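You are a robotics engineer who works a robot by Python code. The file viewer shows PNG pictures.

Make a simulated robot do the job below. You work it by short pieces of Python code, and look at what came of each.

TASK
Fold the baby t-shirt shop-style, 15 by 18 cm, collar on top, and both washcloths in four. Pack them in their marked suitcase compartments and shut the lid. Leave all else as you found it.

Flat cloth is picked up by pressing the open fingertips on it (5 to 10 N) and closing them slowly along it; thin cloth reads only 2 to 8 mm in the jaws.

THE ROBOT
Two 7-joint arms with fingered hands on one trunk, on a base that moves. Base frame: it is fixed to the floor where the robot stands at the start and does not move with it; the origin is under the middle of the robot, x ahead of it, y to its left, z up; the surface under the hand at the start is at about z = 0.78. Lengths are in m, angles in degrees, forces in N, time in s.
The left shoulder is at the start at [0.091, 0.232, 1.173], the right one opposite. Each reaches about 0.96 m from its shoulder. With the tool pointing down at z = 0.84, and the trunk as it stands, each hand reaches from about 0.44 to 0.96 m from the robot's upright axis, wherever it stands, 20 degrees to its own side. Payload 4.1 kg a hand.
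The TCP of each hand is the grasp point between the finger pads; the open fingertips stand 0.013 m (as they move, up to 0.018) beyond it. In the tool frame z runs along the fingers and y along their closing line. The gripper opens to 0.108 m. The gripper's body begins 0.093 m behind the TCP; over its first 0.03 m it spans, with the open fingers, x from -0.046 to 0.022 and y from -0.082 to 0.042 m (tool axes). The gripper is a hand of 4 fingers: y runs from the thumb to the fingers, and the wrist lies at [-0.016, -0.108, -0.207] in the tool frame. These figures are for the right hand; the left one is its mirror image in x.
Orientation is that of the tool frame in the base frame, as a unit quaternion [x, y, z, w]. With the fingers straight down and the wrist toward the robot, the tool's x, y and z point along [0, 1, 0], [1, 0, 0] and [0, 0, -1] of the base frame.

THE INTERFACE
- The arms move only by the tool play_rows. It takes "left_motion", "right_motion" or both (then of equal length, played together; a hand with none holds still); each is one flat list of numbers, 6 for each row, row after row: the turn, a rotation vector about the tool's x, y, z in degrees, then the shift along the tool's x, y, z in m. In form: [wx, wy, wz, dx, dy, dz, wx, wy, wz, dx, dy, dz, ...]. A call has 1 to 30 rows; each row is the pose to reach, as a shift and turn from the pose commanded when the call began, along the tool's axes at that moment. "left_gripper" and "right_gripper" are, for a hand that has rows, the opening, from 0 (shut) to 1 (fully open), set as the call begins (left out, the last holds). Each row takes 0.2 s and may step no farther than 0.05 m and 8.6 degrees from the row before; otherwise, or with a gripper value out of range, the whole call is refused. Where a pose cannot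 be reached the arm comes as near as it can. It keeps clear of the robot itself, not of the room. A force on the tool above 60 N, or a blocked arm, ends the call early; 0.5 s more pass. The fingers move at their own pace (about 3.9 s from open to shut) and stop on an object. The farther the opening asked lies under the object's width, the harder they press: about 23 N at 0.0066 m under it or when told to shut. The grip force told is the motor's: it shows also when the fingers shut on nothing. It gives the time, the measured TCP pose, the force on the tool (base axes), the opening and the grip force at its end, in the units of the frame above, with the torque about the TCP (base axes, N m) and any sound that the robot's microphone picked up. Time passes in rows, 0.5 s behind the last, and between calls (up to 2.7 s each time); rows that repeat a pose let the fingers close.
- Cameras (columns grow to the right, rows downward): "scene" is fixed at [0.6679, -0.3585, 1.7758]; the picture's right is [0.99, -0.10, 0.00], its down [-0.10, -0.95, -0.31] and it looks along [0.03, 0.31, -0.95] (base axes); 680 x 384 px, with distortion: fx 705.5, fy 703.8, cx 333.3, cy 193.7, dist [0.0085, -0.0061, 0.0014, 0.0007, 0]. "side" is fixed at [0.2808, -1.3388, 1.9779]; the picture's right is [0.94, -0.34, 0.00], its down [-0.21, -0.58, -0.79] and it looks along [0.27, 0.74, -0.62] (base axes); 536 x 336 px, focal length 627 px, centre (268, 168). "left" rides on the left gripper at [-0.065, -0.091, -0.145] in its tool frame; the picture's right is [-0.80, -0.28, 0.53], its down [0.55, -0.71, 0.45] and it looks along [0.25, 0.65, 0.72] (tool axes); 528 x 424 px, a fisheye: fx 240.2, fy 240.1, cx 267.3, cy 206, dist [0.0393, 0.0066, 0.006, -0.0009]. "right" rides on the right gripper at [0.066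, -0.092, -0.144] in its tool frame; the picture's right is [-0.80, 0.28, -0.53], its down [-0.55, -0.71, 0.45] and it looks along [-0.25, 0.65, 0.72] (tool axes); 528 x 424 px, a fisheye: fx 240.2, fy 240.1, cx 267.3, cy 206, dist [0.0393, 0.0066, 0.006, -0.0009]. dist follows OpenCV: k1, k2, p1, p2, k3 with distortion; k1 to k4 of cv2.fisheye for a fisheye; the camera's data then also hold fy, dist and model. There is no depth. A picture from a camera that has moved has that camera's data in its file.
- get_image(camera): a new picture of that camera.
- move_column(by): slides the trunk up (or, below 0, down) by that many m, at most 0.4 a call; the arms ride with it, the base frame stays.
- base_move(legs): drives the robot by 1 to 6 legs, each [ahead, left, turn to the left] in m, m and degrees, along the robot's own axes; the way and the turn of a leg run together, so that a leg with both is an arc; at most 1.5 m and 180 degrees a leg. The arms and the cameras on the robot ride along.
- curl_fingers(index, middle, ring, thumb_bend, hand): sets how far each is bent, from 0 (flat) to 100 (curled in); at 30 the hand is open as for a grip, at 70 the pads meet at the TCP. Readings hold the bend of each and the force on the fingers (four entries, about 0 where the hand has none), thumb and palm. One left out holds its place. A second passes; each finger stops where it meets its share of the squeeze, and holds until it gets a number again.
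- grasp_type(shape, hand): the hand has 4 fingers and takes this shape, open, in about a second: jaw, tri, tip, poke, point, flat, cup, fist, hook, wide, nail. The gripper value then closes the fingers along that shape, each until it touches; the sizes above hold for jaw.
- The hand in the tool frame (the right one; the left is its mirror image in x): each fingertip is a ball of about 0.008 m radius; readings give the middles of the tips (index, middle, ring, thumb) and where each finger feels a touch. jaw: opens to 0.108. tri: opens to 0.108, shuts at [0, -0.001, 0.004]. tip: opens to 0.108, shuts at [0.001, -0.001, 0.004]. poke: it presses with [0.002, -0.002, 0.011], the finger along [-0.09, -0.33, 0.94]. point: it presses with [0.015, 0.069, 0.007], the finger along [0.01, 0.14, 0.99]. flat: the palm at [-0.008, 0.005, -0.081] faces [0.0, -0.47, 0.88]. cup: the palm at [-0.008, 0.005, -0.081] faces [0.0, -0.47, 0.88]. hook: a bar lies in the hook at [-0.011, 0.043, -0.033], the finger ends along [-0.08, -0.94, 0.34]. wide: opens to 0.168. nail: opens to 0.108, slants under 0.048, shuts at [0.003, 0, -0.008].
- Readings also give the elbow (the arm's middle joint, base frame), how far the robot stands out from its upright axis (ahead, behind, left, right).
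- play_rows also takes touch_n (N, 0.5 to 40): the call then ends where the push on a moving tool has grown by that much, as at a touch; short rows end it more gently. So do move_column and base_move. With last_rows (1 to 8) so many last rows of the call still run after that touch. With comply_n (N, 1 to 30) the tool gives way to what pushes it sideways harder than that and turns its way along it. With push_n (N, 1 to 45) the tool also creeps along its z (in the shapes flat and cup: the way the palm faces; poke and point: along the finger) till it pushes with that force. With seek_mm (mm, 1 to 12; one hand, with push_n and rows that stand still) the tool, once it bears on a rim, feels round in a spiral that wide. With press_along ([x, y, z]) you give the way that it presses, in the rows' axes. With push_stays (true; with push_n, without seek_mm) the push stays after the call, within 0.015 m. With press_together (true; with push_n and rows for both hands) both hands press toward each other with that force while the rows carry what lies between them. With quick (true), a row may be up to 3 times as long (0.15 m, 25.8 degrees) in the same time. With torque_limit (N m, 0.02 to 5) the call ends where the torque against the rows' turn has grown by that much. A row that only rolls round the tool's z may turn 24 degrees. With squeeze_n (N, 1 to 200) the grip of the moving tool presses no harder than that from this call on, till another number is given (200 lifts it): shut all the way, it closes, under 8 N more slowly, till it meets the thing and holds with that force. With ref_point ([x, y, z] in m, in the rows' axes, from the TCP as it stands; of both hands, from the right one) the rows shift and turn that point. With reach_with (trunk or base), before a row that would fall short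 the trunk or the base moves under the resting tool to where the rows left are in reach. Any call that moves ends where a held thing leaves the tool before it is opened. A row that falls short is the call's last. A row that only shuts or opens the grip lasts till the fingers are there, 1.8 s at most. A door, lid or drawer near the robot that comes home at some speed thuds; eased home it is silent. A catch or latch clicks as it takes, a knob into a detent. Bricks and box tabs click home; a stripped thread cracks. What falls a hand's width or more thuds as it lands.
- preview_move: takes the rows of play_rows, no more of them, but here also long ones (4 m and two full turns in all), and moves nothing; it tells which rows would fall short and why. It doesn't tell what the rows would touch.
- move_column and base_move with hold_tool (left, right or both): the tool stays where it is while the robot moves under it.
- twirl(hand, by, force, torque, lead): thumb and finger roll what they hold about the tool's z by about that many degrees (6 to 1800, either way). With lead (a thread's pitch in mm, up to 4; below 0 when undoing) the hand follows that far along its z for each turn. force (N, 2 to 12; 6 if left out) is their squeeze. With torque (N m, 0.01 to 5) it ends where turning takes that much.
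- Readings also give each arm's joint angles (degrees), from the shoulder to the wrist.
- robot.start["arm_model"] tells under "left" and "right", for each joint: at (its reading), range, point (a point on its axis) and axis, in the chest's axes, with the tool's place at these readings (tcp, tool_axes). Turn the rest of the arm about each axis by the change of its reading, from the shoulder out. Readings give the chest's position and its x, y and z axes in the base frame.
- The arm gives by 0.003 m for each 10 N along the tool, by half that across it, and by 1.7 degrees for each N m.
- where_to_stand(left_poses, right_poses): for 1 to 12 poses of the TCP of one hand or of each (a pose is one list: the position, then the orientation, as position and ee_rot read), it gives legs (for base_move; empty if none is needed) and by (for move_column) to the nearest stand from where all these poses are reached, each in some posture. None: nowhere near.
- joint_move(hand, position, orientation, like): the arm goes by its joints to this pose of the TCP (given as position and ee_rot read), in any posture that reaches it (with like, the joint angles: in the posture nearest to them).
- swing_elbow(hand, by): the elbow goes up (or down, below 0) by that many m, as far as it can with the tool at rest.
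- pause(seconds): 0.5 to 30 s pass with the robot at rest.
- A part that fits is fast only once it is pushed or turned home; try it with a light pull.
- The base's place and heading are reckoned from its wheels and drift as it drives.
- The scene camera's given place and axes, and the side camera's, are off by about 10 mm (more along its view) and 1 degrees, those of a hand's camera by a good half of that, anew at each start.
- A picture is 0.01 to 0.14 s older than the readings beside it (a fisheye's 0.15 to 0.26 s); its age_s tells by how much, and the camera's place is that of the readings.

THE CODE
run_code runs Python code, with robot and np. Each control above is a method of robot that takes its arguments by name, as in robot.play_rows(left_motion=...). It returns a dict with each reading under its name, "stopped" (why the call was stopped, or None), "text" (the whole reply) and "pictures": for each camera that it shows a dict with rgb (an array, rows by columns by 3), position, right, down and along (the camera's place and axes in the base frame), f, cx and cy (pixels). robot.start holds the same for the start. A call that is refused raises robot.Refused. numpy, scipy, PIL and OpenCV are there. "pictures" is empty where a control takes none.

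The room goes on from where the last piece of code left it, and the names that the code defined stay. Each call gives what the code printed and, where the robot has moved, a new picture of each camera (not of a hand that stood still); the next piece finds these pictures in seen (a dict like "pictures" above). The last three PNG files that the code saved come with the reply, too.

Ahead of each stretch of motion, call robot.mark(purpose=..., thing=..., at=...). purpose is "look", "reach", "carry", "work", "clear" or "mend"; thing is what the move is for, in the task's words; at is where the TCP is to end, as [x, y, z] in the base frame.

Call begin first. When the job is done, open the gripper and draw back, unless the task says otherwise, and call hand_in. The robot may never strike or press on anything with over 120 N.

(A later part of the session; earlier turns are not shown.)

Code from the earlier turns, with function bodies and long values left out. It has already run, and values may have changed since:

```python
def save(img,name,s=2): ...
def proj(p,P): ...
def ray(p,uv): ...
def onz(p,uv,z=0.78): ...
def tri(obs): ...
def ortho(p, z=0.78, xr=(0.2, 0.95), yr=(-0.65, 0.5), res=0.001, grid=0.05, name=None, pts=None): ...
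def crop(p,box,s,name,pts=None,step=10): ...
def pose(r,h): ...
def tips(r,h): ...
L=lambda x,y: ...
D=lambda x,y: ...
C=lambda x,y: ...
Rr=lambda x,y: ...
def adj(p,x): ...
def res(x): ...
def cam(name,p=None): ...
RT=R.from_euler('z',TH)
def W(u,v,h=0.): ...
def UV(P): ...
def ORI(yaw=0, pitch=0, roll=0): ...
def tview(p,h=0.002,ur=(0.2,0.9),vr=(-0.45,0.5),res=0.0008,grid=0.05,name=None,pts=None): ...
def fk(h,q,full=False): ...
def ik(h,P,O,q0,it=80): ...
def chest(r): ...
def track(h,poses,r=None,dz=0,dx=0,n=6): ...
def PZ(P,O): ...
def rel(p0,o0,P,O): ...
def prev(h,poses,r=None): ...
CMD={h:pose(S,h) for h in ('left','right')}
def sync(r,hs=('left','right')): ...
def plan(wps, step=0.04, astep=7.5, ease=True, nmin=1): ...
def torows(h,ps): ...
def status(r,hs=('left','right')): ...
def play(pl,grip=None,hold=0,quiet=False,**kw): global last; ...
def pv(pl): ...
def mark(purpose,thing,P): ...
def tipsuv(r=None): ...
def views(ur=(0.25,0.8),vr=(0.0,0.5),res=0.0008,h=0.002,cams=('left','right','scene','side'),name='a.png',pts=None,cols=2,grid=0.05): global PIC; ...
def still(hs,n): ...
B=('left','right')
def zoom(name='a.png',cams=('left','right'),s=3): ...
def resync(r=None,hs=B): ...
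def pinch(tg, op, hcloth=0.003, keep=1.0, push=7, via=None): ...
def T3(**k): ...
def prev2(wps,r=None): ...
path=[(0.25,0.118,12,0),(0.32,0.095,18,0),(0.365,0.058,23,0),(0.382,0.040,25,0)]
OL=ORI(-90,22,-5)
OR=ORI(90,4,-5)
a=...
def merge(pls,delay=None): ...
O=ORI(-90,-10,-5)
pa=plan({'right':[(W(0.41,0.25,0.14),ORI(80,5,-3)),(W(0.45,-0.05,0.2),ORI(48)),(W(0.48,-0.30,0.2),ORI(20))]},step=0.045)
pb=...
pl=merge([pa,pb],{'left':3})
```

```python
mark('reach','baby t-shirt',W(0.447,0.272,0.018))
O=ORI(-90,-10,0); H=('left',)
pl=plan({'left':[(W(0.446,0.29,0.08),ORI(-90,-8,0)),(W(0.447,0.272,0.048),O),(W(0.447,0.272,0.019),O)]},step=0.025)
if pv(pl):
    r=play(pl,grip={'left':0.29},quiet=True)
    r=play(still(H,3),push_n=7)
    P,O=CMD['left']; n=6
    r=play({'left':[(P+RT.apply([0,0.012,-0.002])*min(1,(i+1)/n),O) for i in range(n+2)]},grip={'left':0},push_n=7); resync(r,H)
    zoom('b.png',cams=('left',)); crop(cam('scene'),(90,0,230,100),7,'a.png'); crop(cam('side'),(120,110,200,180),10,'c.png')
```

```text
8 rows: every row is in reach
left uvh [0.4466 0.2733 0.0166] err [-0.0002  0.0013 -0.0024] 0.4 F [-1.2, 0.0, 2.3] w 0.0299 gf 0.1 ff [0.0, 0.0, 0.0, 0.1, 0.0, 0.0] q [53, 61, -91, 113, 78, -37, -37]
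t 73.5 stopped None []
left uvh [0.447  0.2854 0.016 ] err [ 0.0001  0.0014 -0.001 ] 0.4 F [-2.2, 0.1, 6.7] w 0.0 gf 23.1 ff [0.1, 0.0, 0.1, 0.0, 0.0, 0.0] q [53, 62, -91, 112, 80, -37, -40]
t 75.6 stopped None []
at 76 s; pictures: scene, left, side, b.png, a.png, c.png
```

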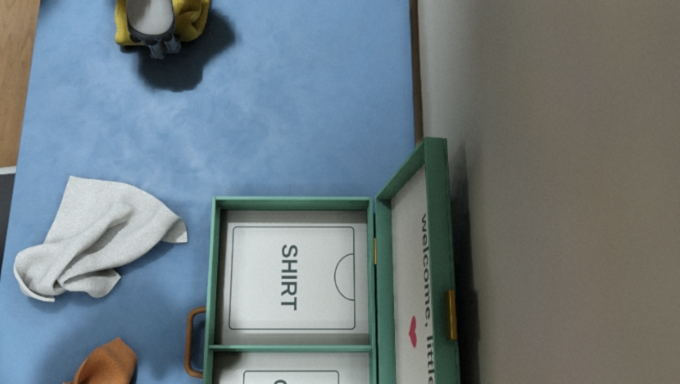

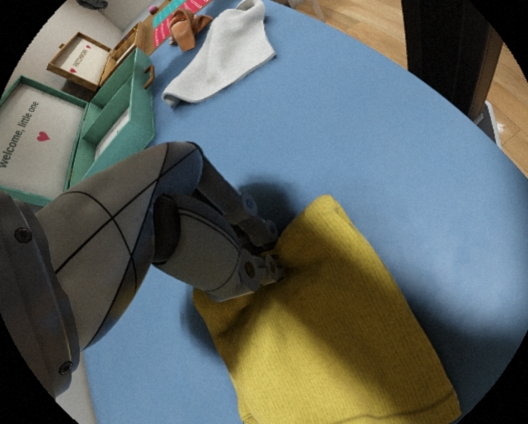

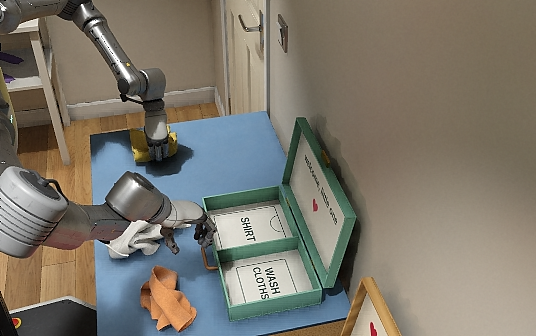

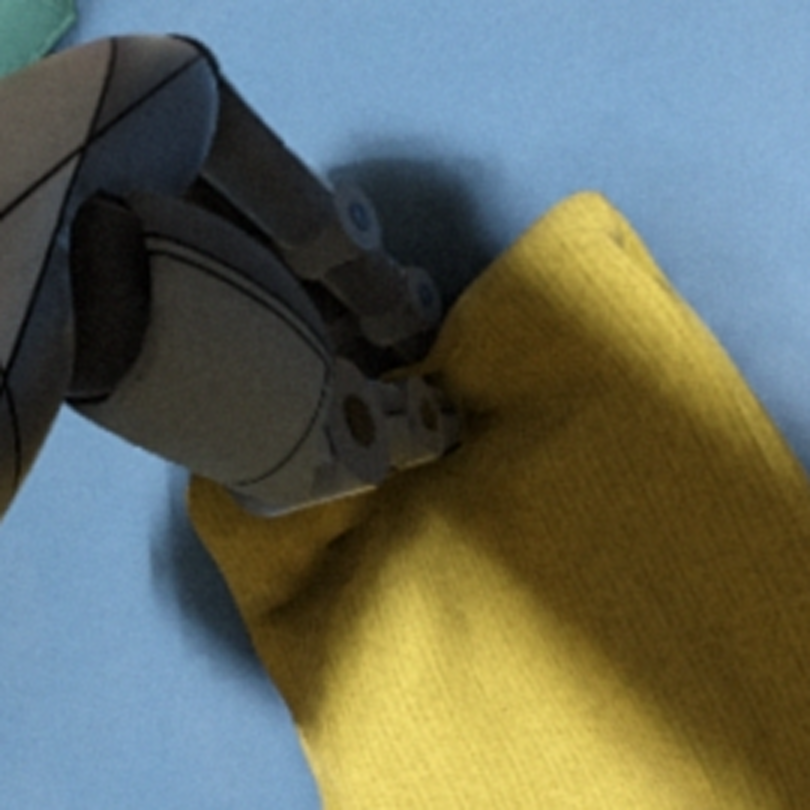

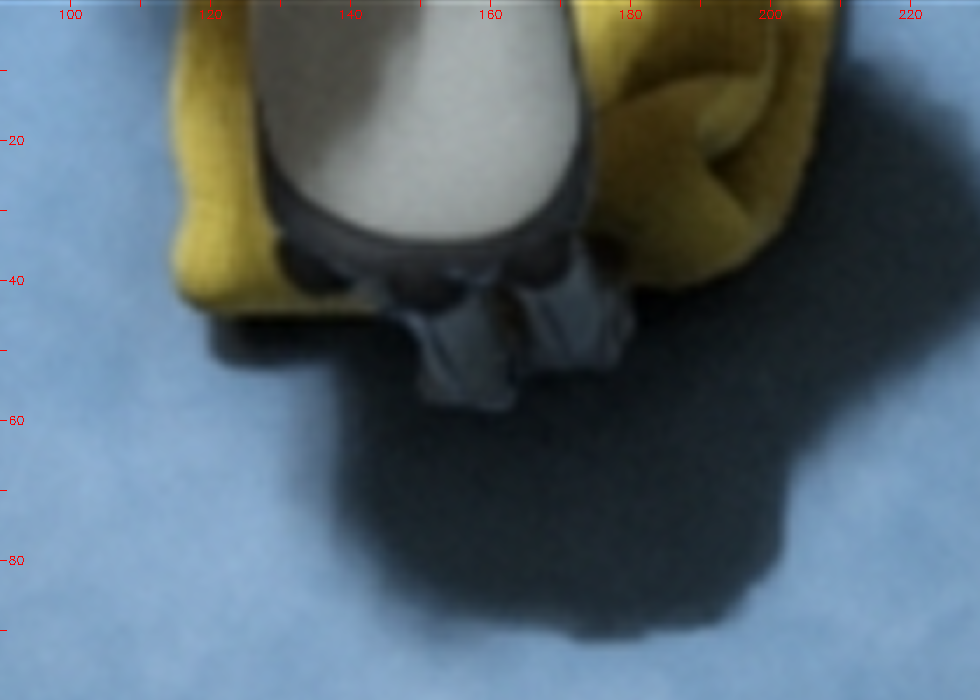

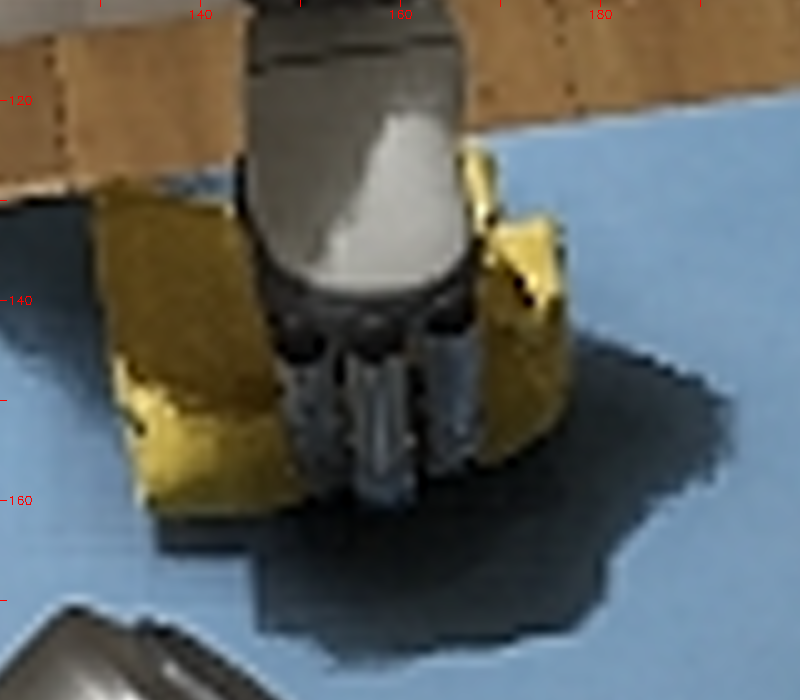

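```python
mark('carry','baby t-shirt',W(0.735,-0.091,0.25))
pl=plan({'left':[(W(0.447,0.293,0.05),ORI(-90,-8)),(W(0.447,0.325,0.11),ORI(-90,-4))]},step=0.02)
if pv(pl):
    r=play(pl)
    zoom('b.png',cams=('left',)); crop(cam('scene'),(80,0,230,100),7,'a.png'); crop(cam('side'),(120,90,200,180),10,'c.png')
```

```text
6 rows: every row is in reach
left uvh [0.446  0.3252 0.1116] err [-0.001   0.0003  0.0016] 0.4 F [-0.4, -2.1, 0.6] w 0.0 gf 23.8 ff [0.0, 0.0, 0.1, 0.0, 0.0, 0.1] q [56, 74, -83, 118, 101, -41, -55]
t 77.8 stopped None []
at 78 s; pictures: scene, left, side, b.png, a.png, c.png
```

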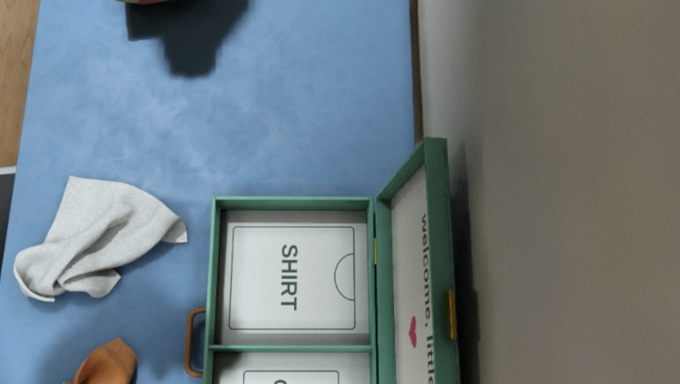

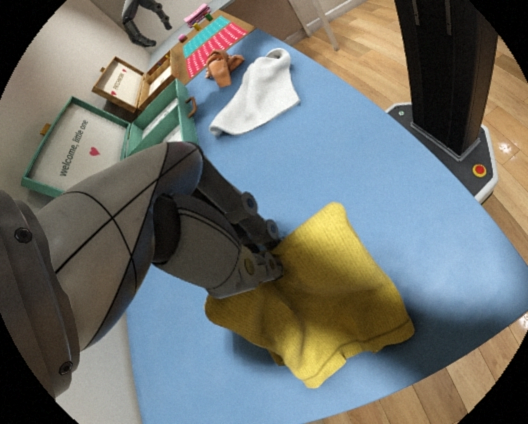

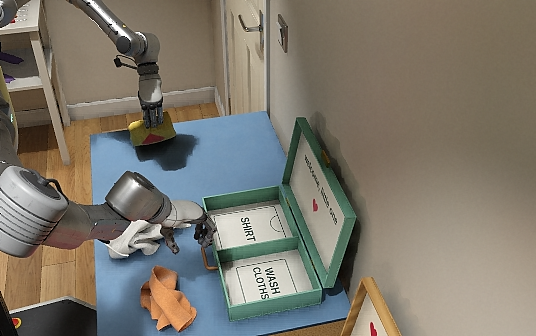

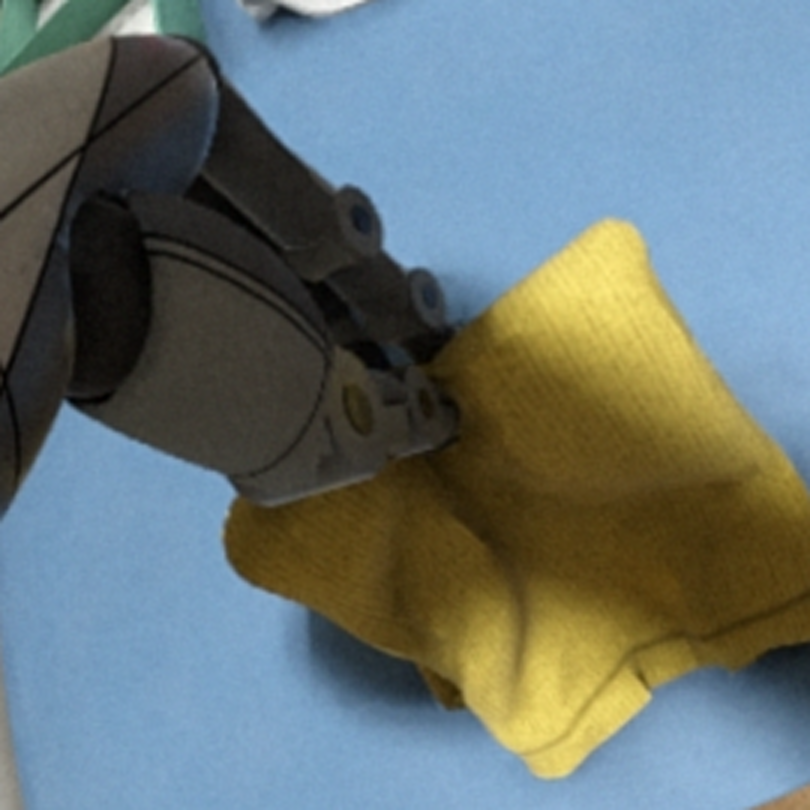

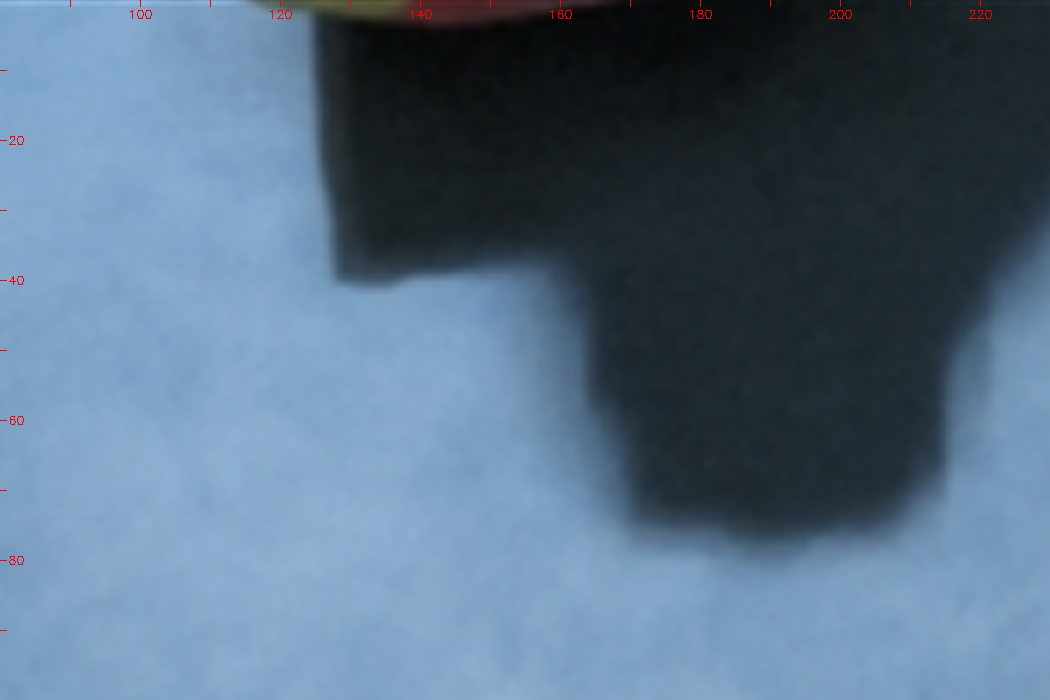

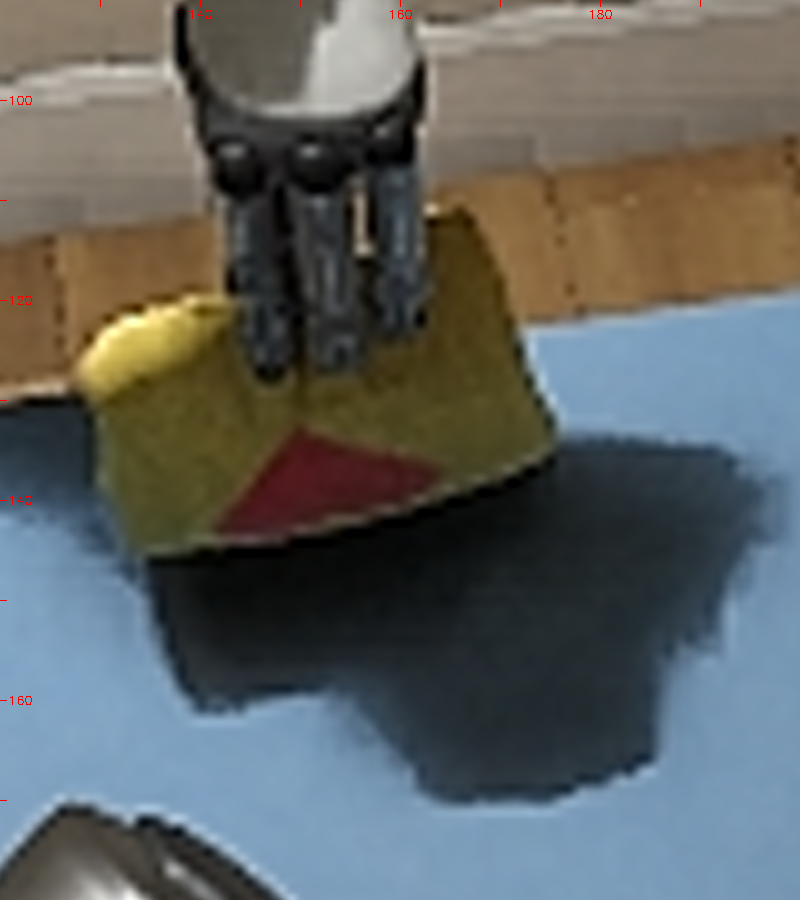

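```python
pl=plan({'left':[(W(0.452,0.32,0.19),ORI(-88,0)),(W(0.52,0.22,0.255),ORI(-62,0)),(W(0.65,0.03,0.265),ORI(-22,3)),(W(0.725,-0.091,0.255),ORI(0,5))]},step=0.032,astep=6)
if pv(pl):
    r=play(pl)
    PIC={c:cam(c) for c in ('left','right','scene','side')}
    crop(PIC['scene'],(180,100,480,384),4,'a.png'); crop(PIC['side'],(170,60,370,300),5,'c.png'); crop(PIC['right'],(90,0,350,260),4,'b.png')
```

```text
21 rows: every row is in reach
left uvh [ 0.7236 -0.0911  0.2576] err [-0.0014  0.0001  0.0026] 0.3 F [-0.7, 0.4, 0.5] w 0.0 gf 22.8 ff [0.0, 0.0, 0.0, 0.0, 0.0, 0.0] q [78, 10, -77, 79, 35, -77, 84]
t 83.1 stopped None []
at 84 s; pictures: scene, left, side, a.png, c.png, b.png
```

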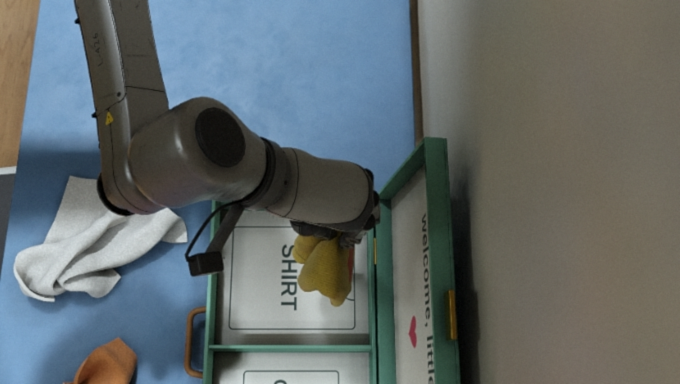

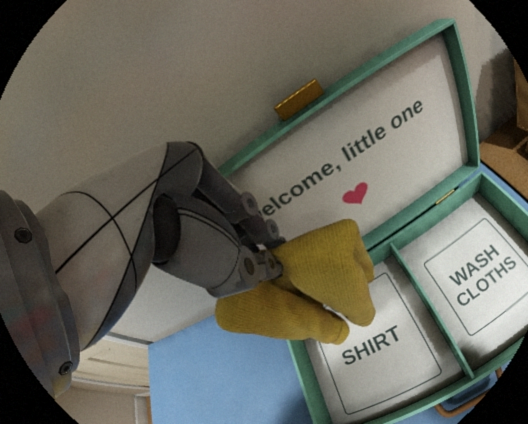

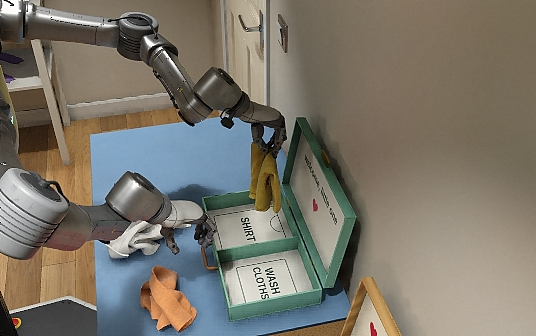

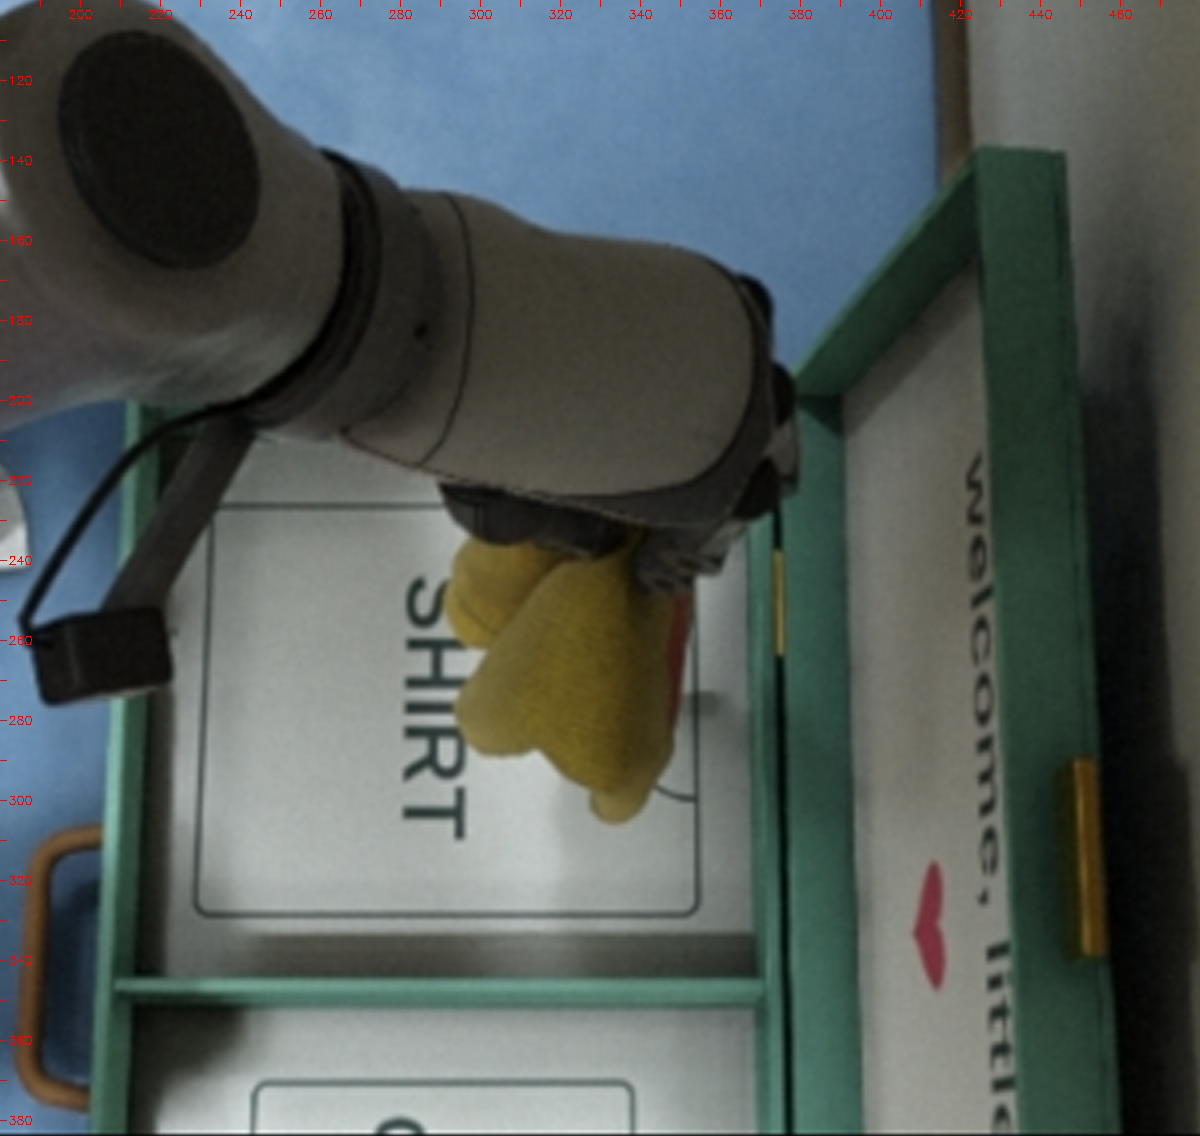

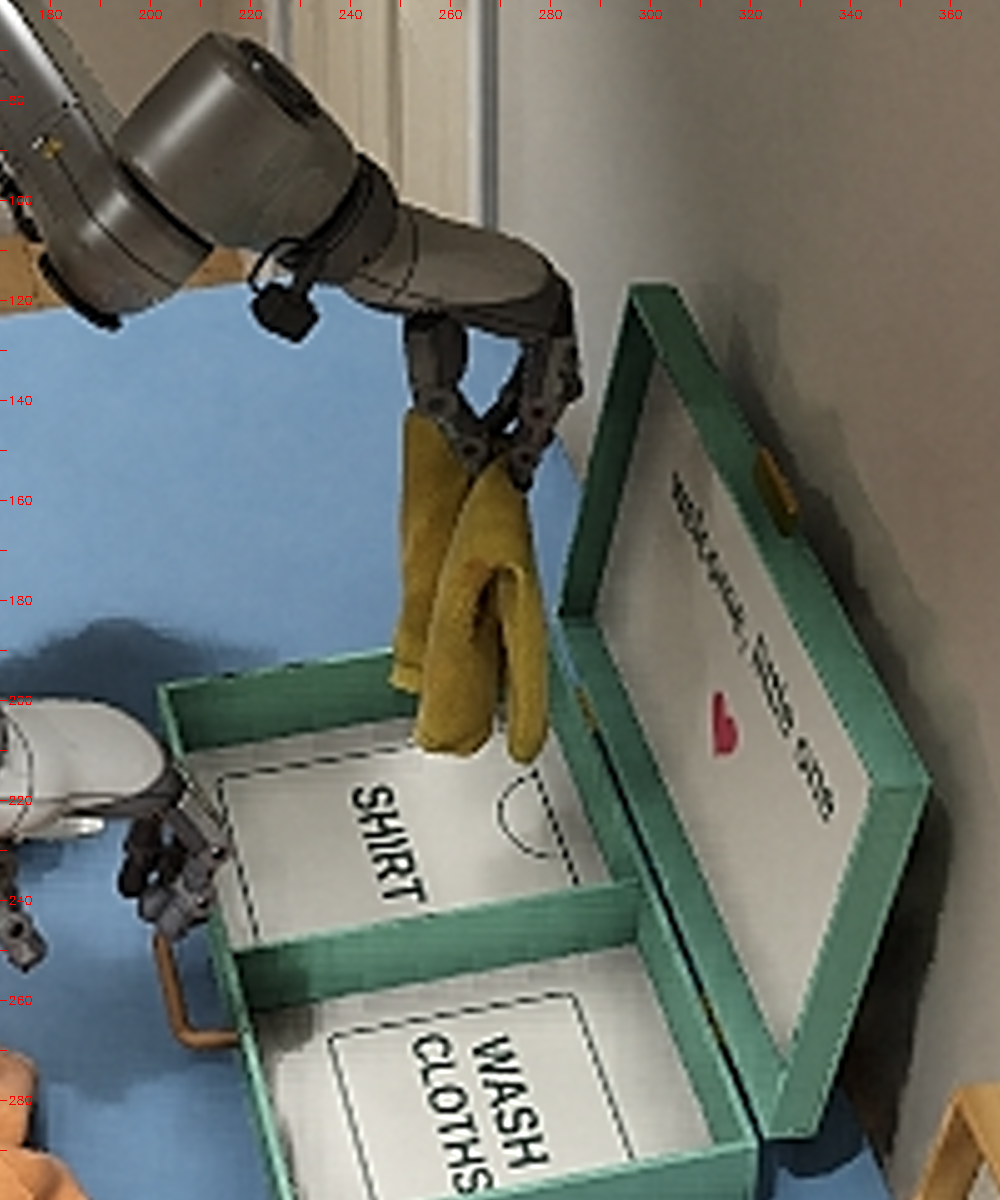

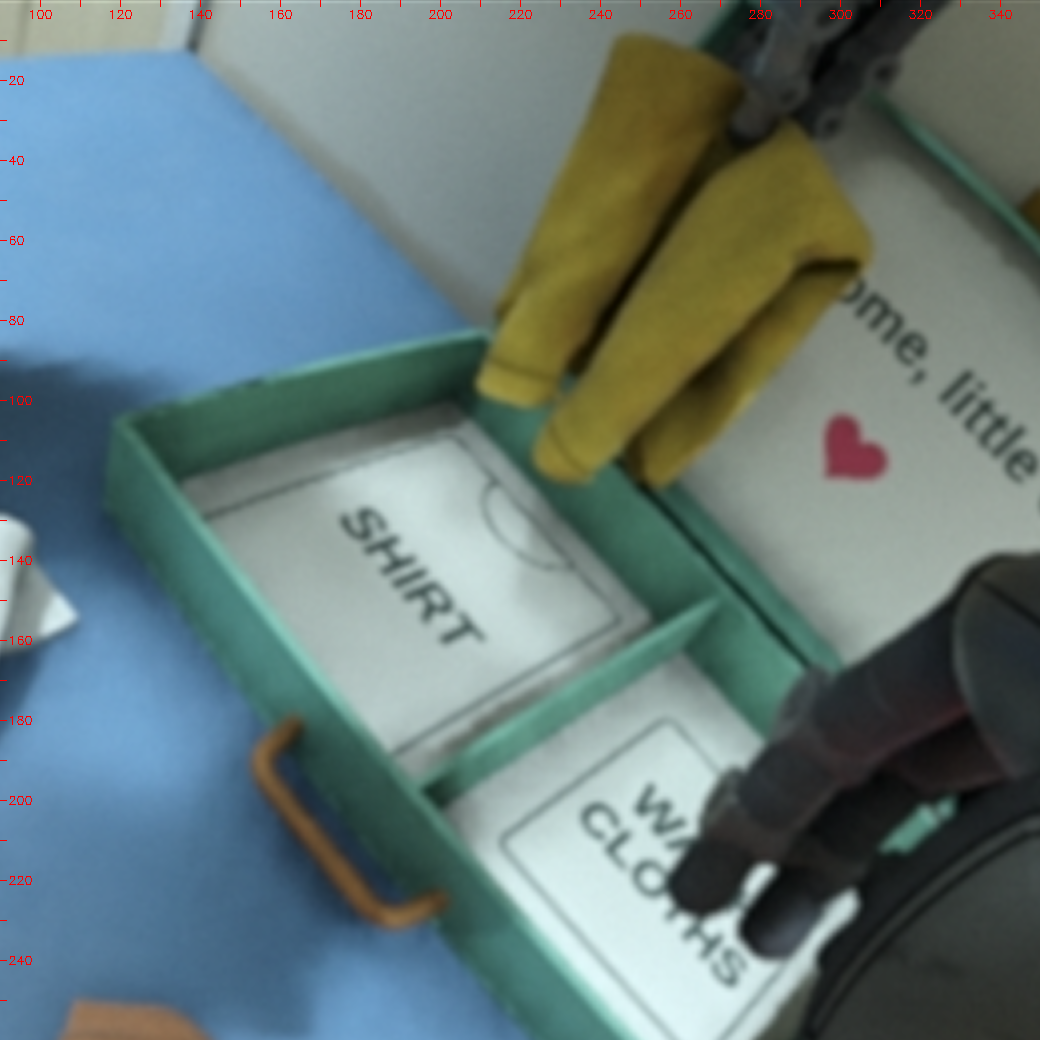

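```python
print('hem L outer');T3(right=(211,97),side=(249,196),left=(341,340))
print('hem L inner');T3(right=(228,100),left=(348,326))
print('hem R outer');T3(right=(226,116),side=(255,209),left=(368,323))
print('hem R other');T3(right=(236,120),side=(266,208))
print('collar R');T3(right=(253,121),side=(275,212),scene=(333,304))
print('top L');T3(right=(246,10),side=(252,143),left=(219,318))
print('top R');T3(right=(305,63),side=(271,174),left=(353,224))
crop(PIC['left'],(190,190,400,370),5,'a.png')
```

```text
hem L outer
[ 0.6678 -0.0787  0.1115] [[1.5, 0.5], [-0.0, 0.4], [-1.7, 2.0]]
hem L inner
[ 0.6787 -0.0992  0.1225] [[-0.7, -0.5], [0.9, -1.0]]
hem R outer
[ 0.6753 -0.1156  0.0987] [[0.1, 0.6], [-0.0, -0.3], [-0.2, 0.0]]
hem R other
[ 0.7032 -0.1195  0.092 ] [[0.3, -2.7], [-0.3, 1.9]]
collar R
[ 0.7208 -0.1439  0.1012] [[0.6, 0.0], [-0.4, 0.3], [0.5, -0.8]]
top L
[ 0.6902 -0.0383  0.2546] [[0.2, -0.6], [1.1, -0.6], [3.0, 3.6]]
top R
[ 0.7095 -0.1583  0.2447] [[0.7, 0.6], [0.8, -0.9], [1.8, 3.9]]
at 84 s; pictures: a.png
```

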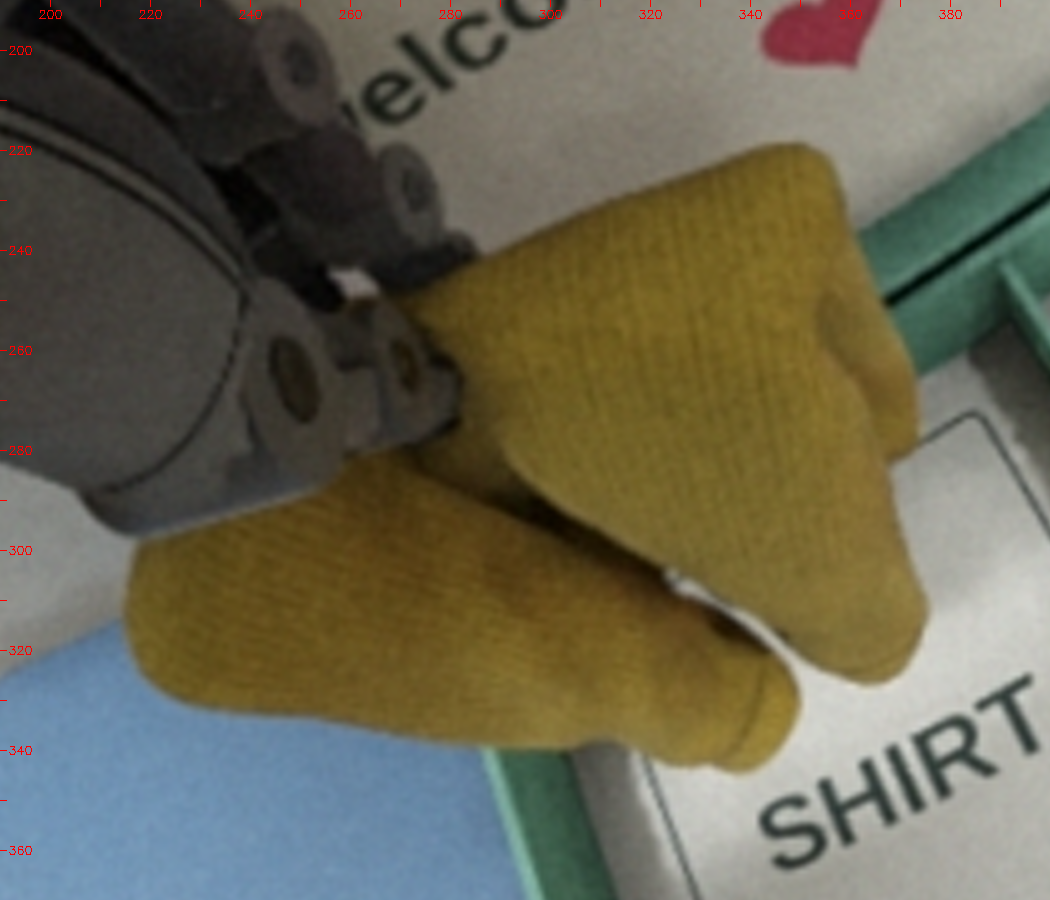

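```python
mark('mend','baby t-shirt',W(0.605,0.16,0.033))
pl=plan({'left':[(W(0.58,0.05,0.255),ORI(0,2)),(W(0.44,0.16,0.215),ORI(0,0)),(W(0.435,0.16,0.175),ORI(0,0))]},step=0.036)
pv(pl); r=play(pl,quiet=True)
pl=plan({'left':[(W(0.50,0.16,0.115),ORI(0,-6)),(W(0.575,0.16,0.052),ORI(0,-15)),(W(0.61,0.16,0.030),ORI(0,-20))]},step=0.022)
if pv(pl): r=play(pl)
views(ur=(0.35,0.7),vr=(0.0,0.32),res=0.0005,h=0.015)
```

```text
14 rows: every row is in reach
12 rows: every row is in reach
left uvh [0.6088 0.1594 0.0318] err [-0.0013 -0.0005  0.0018] 0.3 F [-1.1, -0.5, 1.6] w 0.0 gf 22.7 ff [0.0, 0.1, 0.0, 0.0, 0.0, 0.0] q [37, 22, -50, 88, 30, -82, 49]
t 90.9 stopped None []
at 91 s; pictures: scene, left, side, a.png
```

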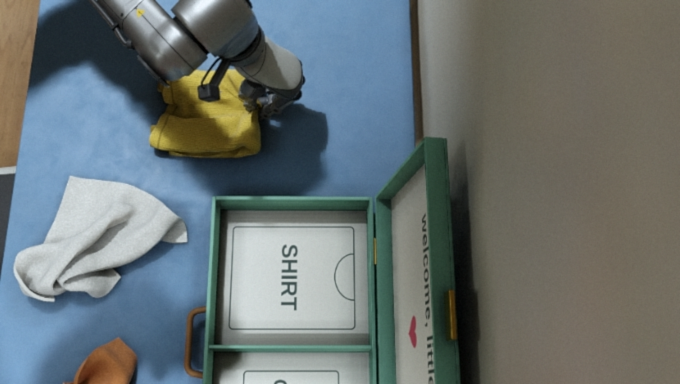

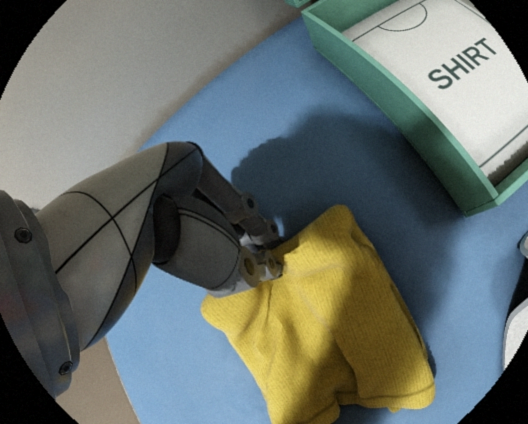

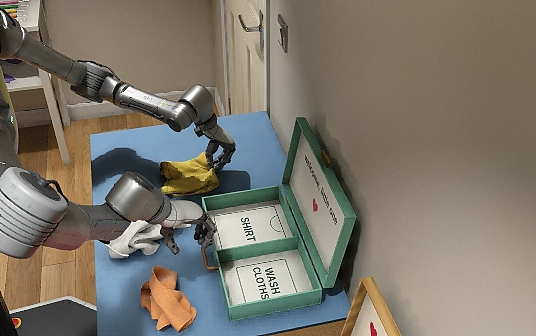

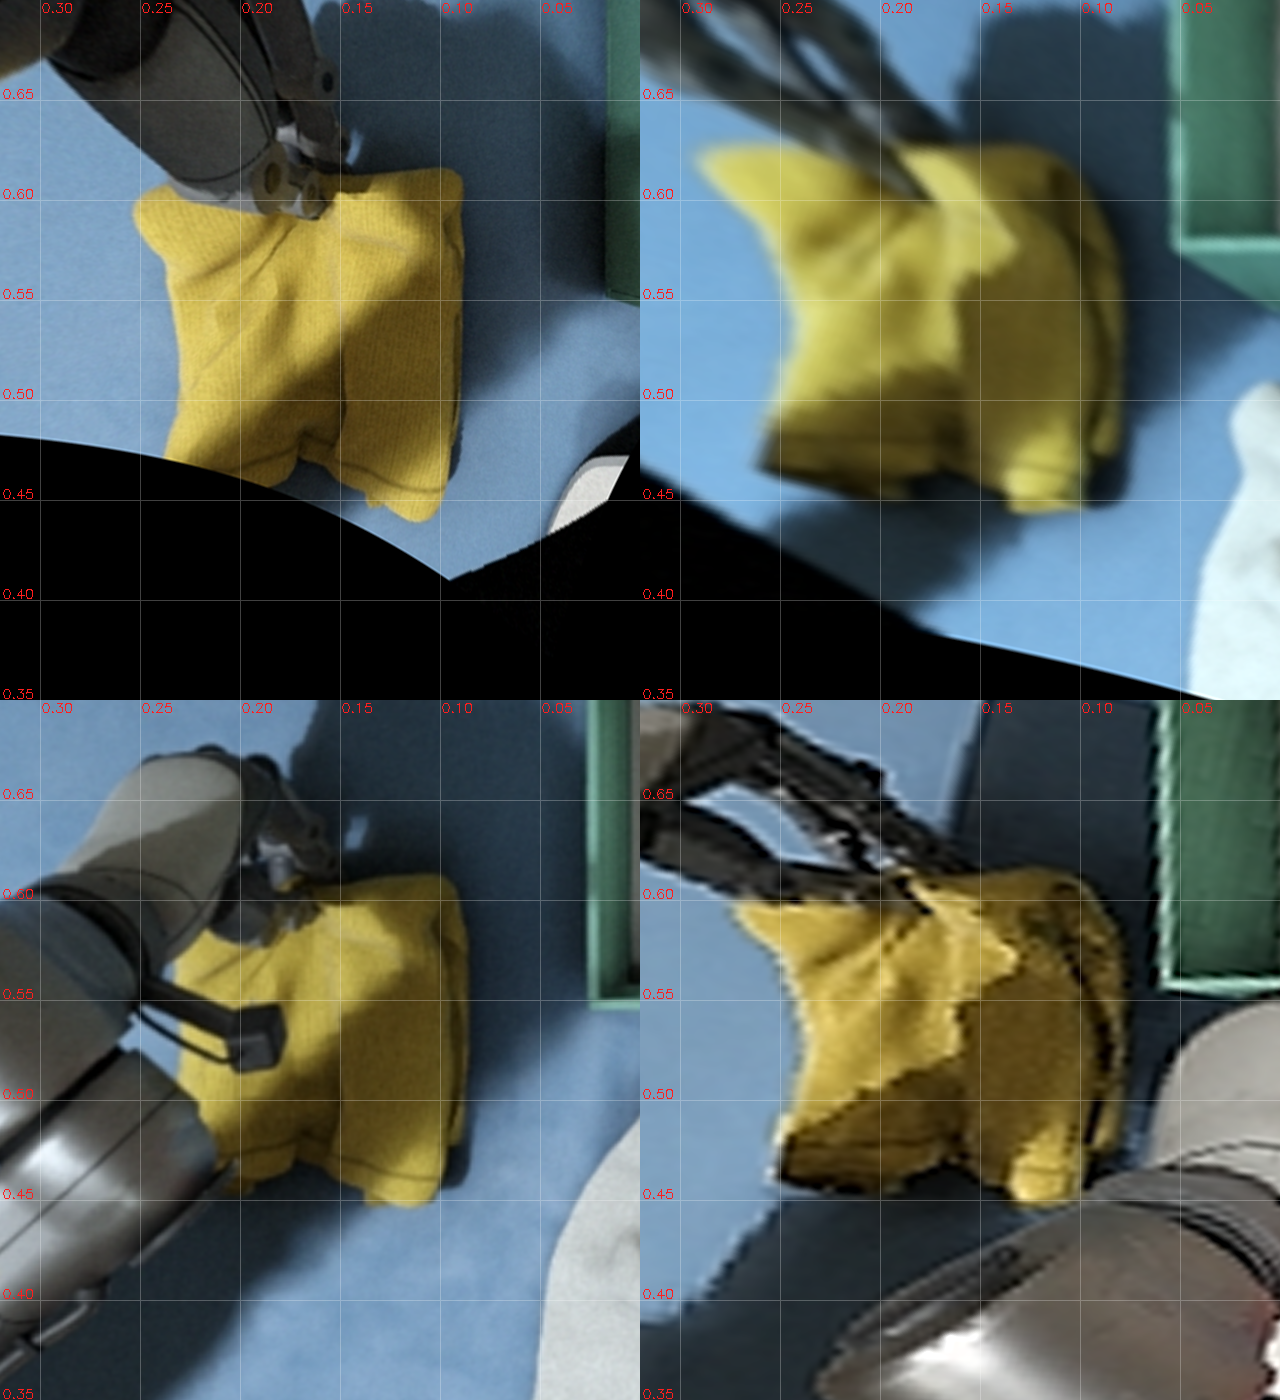

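```python
OL=ORI(-15,-8,-12); OR=ORI(15,-8,12)
mark('reach','baby t-shirt',W(0.61,0.21,0.07))
pa=plan({'left':[(W(0.612,0.16,0.033),ORI(0,-20)),(W(0.622,0.165,0.06),ORI(0,-18,-2)),(W(0.612,0.212,0.075),OL)]},step=0.02,astep=5)
pb=plan({'right':[(W(0.54,-0.08,0.19),ORI(18,-3,6)),(W(0.60,0.07,0.13),OR),(W(0.61,0.112,0.075),OR)]},step=0.04)
pl=merge([pa,pb],{'left':2})
if pv(pl):
    r=play(pl,grip={'left':0.29,'right':0.29})
    views(ur=(0.35,0.7),vr=(0.0,0.32),res=0.0005,h=0.015,pts=tipsuv())
    prev2({'left':[(W(0.61,0.21,0.02),OL),(W(0.58,0.21,0.25),ORI(-15,0,-12)),(W(0.735,-0.043,0.25),ORI(-15,5,-12)),(W(0.735,-0.043,0.18),ORI(-15,5,-12)),(W(0.595,-0.043,0.05),ORI(-15,15,-12))],
           'right':[(W(0.61,0.114,0.02),OR),(W(0.58,0.114,0.25),ORI(15,0,12)),(W(0.735,-0.139,0.25),ORI(15,5,12)),(W(0.735,-0.139,0.18),ORI(15,5,12)),(W(0.595,-0.139,0.05),ORI(15,15,12))]})
```

```text
14 rows: every row is in reach
left uvh [0.6111 0.213  0.077 ] err [-0.0008  0.0011  0.002 ] 0.1 F [-1.0, -0.6, 0.3] w 0.0326 gf 0.1 ff [0.1, 0.0, 0.0, 0.1, 0.0, 0.0] q [31, 35, -42, 100, 43, -66, 32]
right uvh [0.61   0.1129 0.0759] err [0.0001 0.0009 0.0009] 0.2 F [-0.4, 0.0, -0.2] w 0.0319 gf 0.2 ff [0.1, 0.0, 0.1, 0.0, 0.0, 0.0] q [73, 29, -104, 95, 34, -47, 106]
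t 94.9 stopped None []
every row is in reach
at 95 s; pictures: scene, right, left, side, a.png
```

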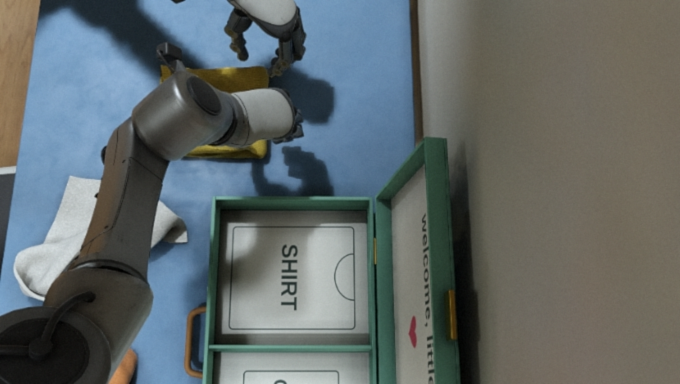

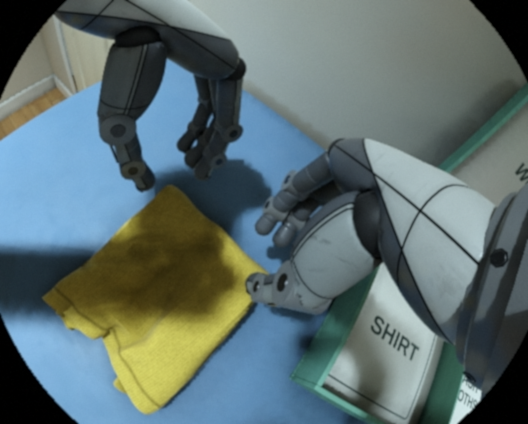

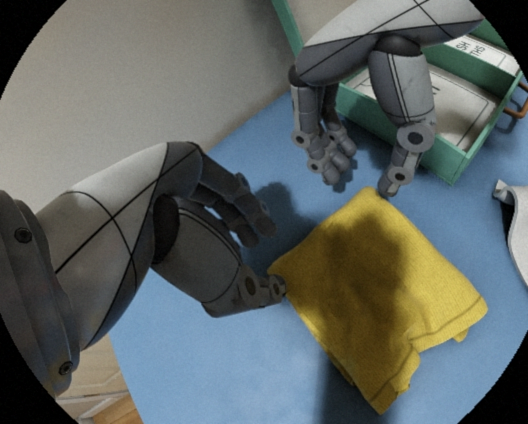

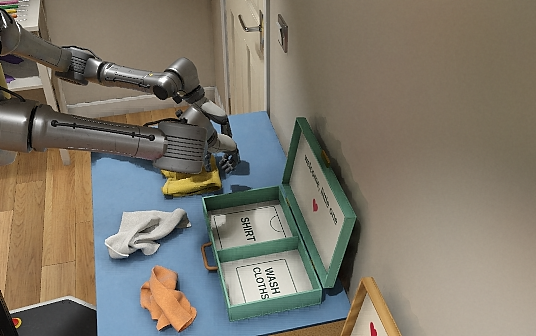

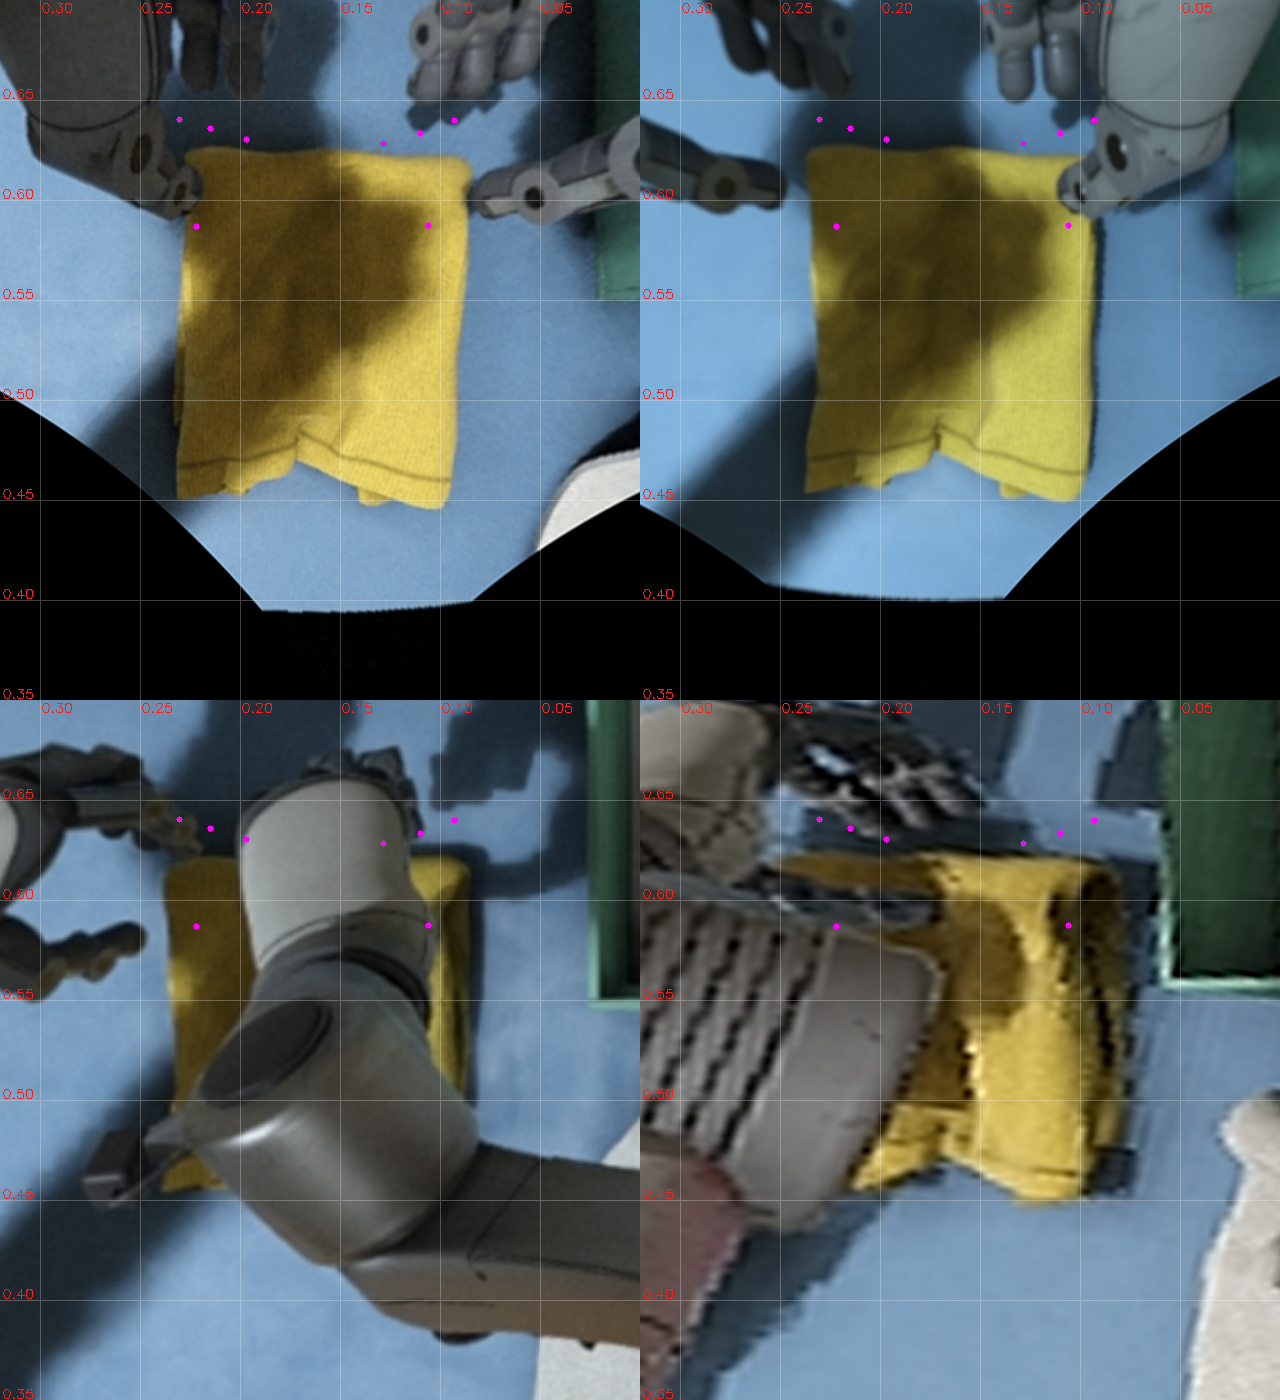

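```python
OL=ORI(-13,-5,-12); OR=ORI(13,-5,12)
mark('reach','baby t-shirt',W(0.616,0.204,0.017))
pl=plan({'left':[(W(0.616,0.205,0.048),OL),(W(0.616,0.205,0.018),OL)],'right':[(W(0.613,0.119,0.048),OR),(W(0.613,0.119,0.018),OR)]},step=0.022)
if pv(pl):
    r=play(pl,quiet=True)
    r=play(still(B,3),push_n=7); n=6
    r=play({h:[(CMD[h][0]+RT.apply([-0.012,s*0.002,-0.001])*min(1,(i+1)/n),CMD[h][1]) for i in range(n+2)] for h,s in (('left',1),('right',-1))},grip={'left':0,'right':0},push_n=7); resync(r)
    zoom('b.png')
    mark('carry','baby t-shirt',W(0.735,-0.046,0.25))
    pl=plan({'left':[(W(0.595,0.208,0.05),OL),(W(0.565,0.209,0.11),ORI(-13,-2,-12))],'right':[(W(0.593,0.116,0.05),OR),(W(0.564,0.115,0.11),ORI(13,-2,12))]},step=0.02)
    if pv(pl): r=play(pl); zoom('c.png')
```

```text
3 rows: every row is in reach
left uvh [0.6148 0.2056 0.0182] err [-0.0012  0.0007  0.0002] 0.3 F [0.2, 0.9, 5.4] w 0.0301 gf 0.0 ff [0.1, 0.0, 0.0, 0.0, 0.1, 0.1] q [27, 31, -44, 93, 35, -57, 32]
right uvh [0.6126 0.1209 0.0171] err [-0.0002  0.0019 -0.0009] 0.4 F [0.7, -0.9, 4.1] w 0.032 gf 0.0 ff [0.0, 0.0, 0.0, 0.0, 0.1, 0.0] q [66, 24, -104, 86, 24, -46, 110]
t 97.1 stopped None []
left uvh [0.6032 0.2065 0.0186] err [-0.0009 -0.0004  0.0016] 0.4 F [1.1, 0.7, 6.4] w 0.0 gf 23.1 ff [0.0, 0.1, 0.0, 0.1, 0.1, 0.0] q [26, 32, -44, 95, 34, -58, 32]
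right uvh [0.6009 0.1187 0.0176] err [0.0001 0.0017 0.0006] 0.5 F [2.6, -0.1, 7.1] w 0.0 gf 23.3 ff [0.0, 0.0, 0.0, 0.0, 0.1, 0.0] q [65, 25, -104, 88, 23, -47, 111]
t 99.3 stopped None []
6 rows: every row is in reach
left uvh [0.5639 0.2085 0.1091] err [-0.0011 -0.0003 -0.0009] 0.3 F [-1.5, -3.2, 0.8] w 0.0 gf 23.3 ff [0.1, 0.1, 0.0, 0.0, 0.0, 0.0] q [23, 38, -39, 114, 33, -68, 39]
right uvh [0.5632 0.1155 0.1099] err [-0.0007  0.0006 -0.0001] 0.3 F [2.1, 0.5, -0.3] w 0.0 gf 23.5 ff [0.0, 0.0, 0.1, 0.0, 0.0, 0.0] q [70, 32, -101, 108, 22, -61, 115]
t 101.2 stopped None []
at 101 s; pictures: scene, right, left, side, b.png, c.png
```

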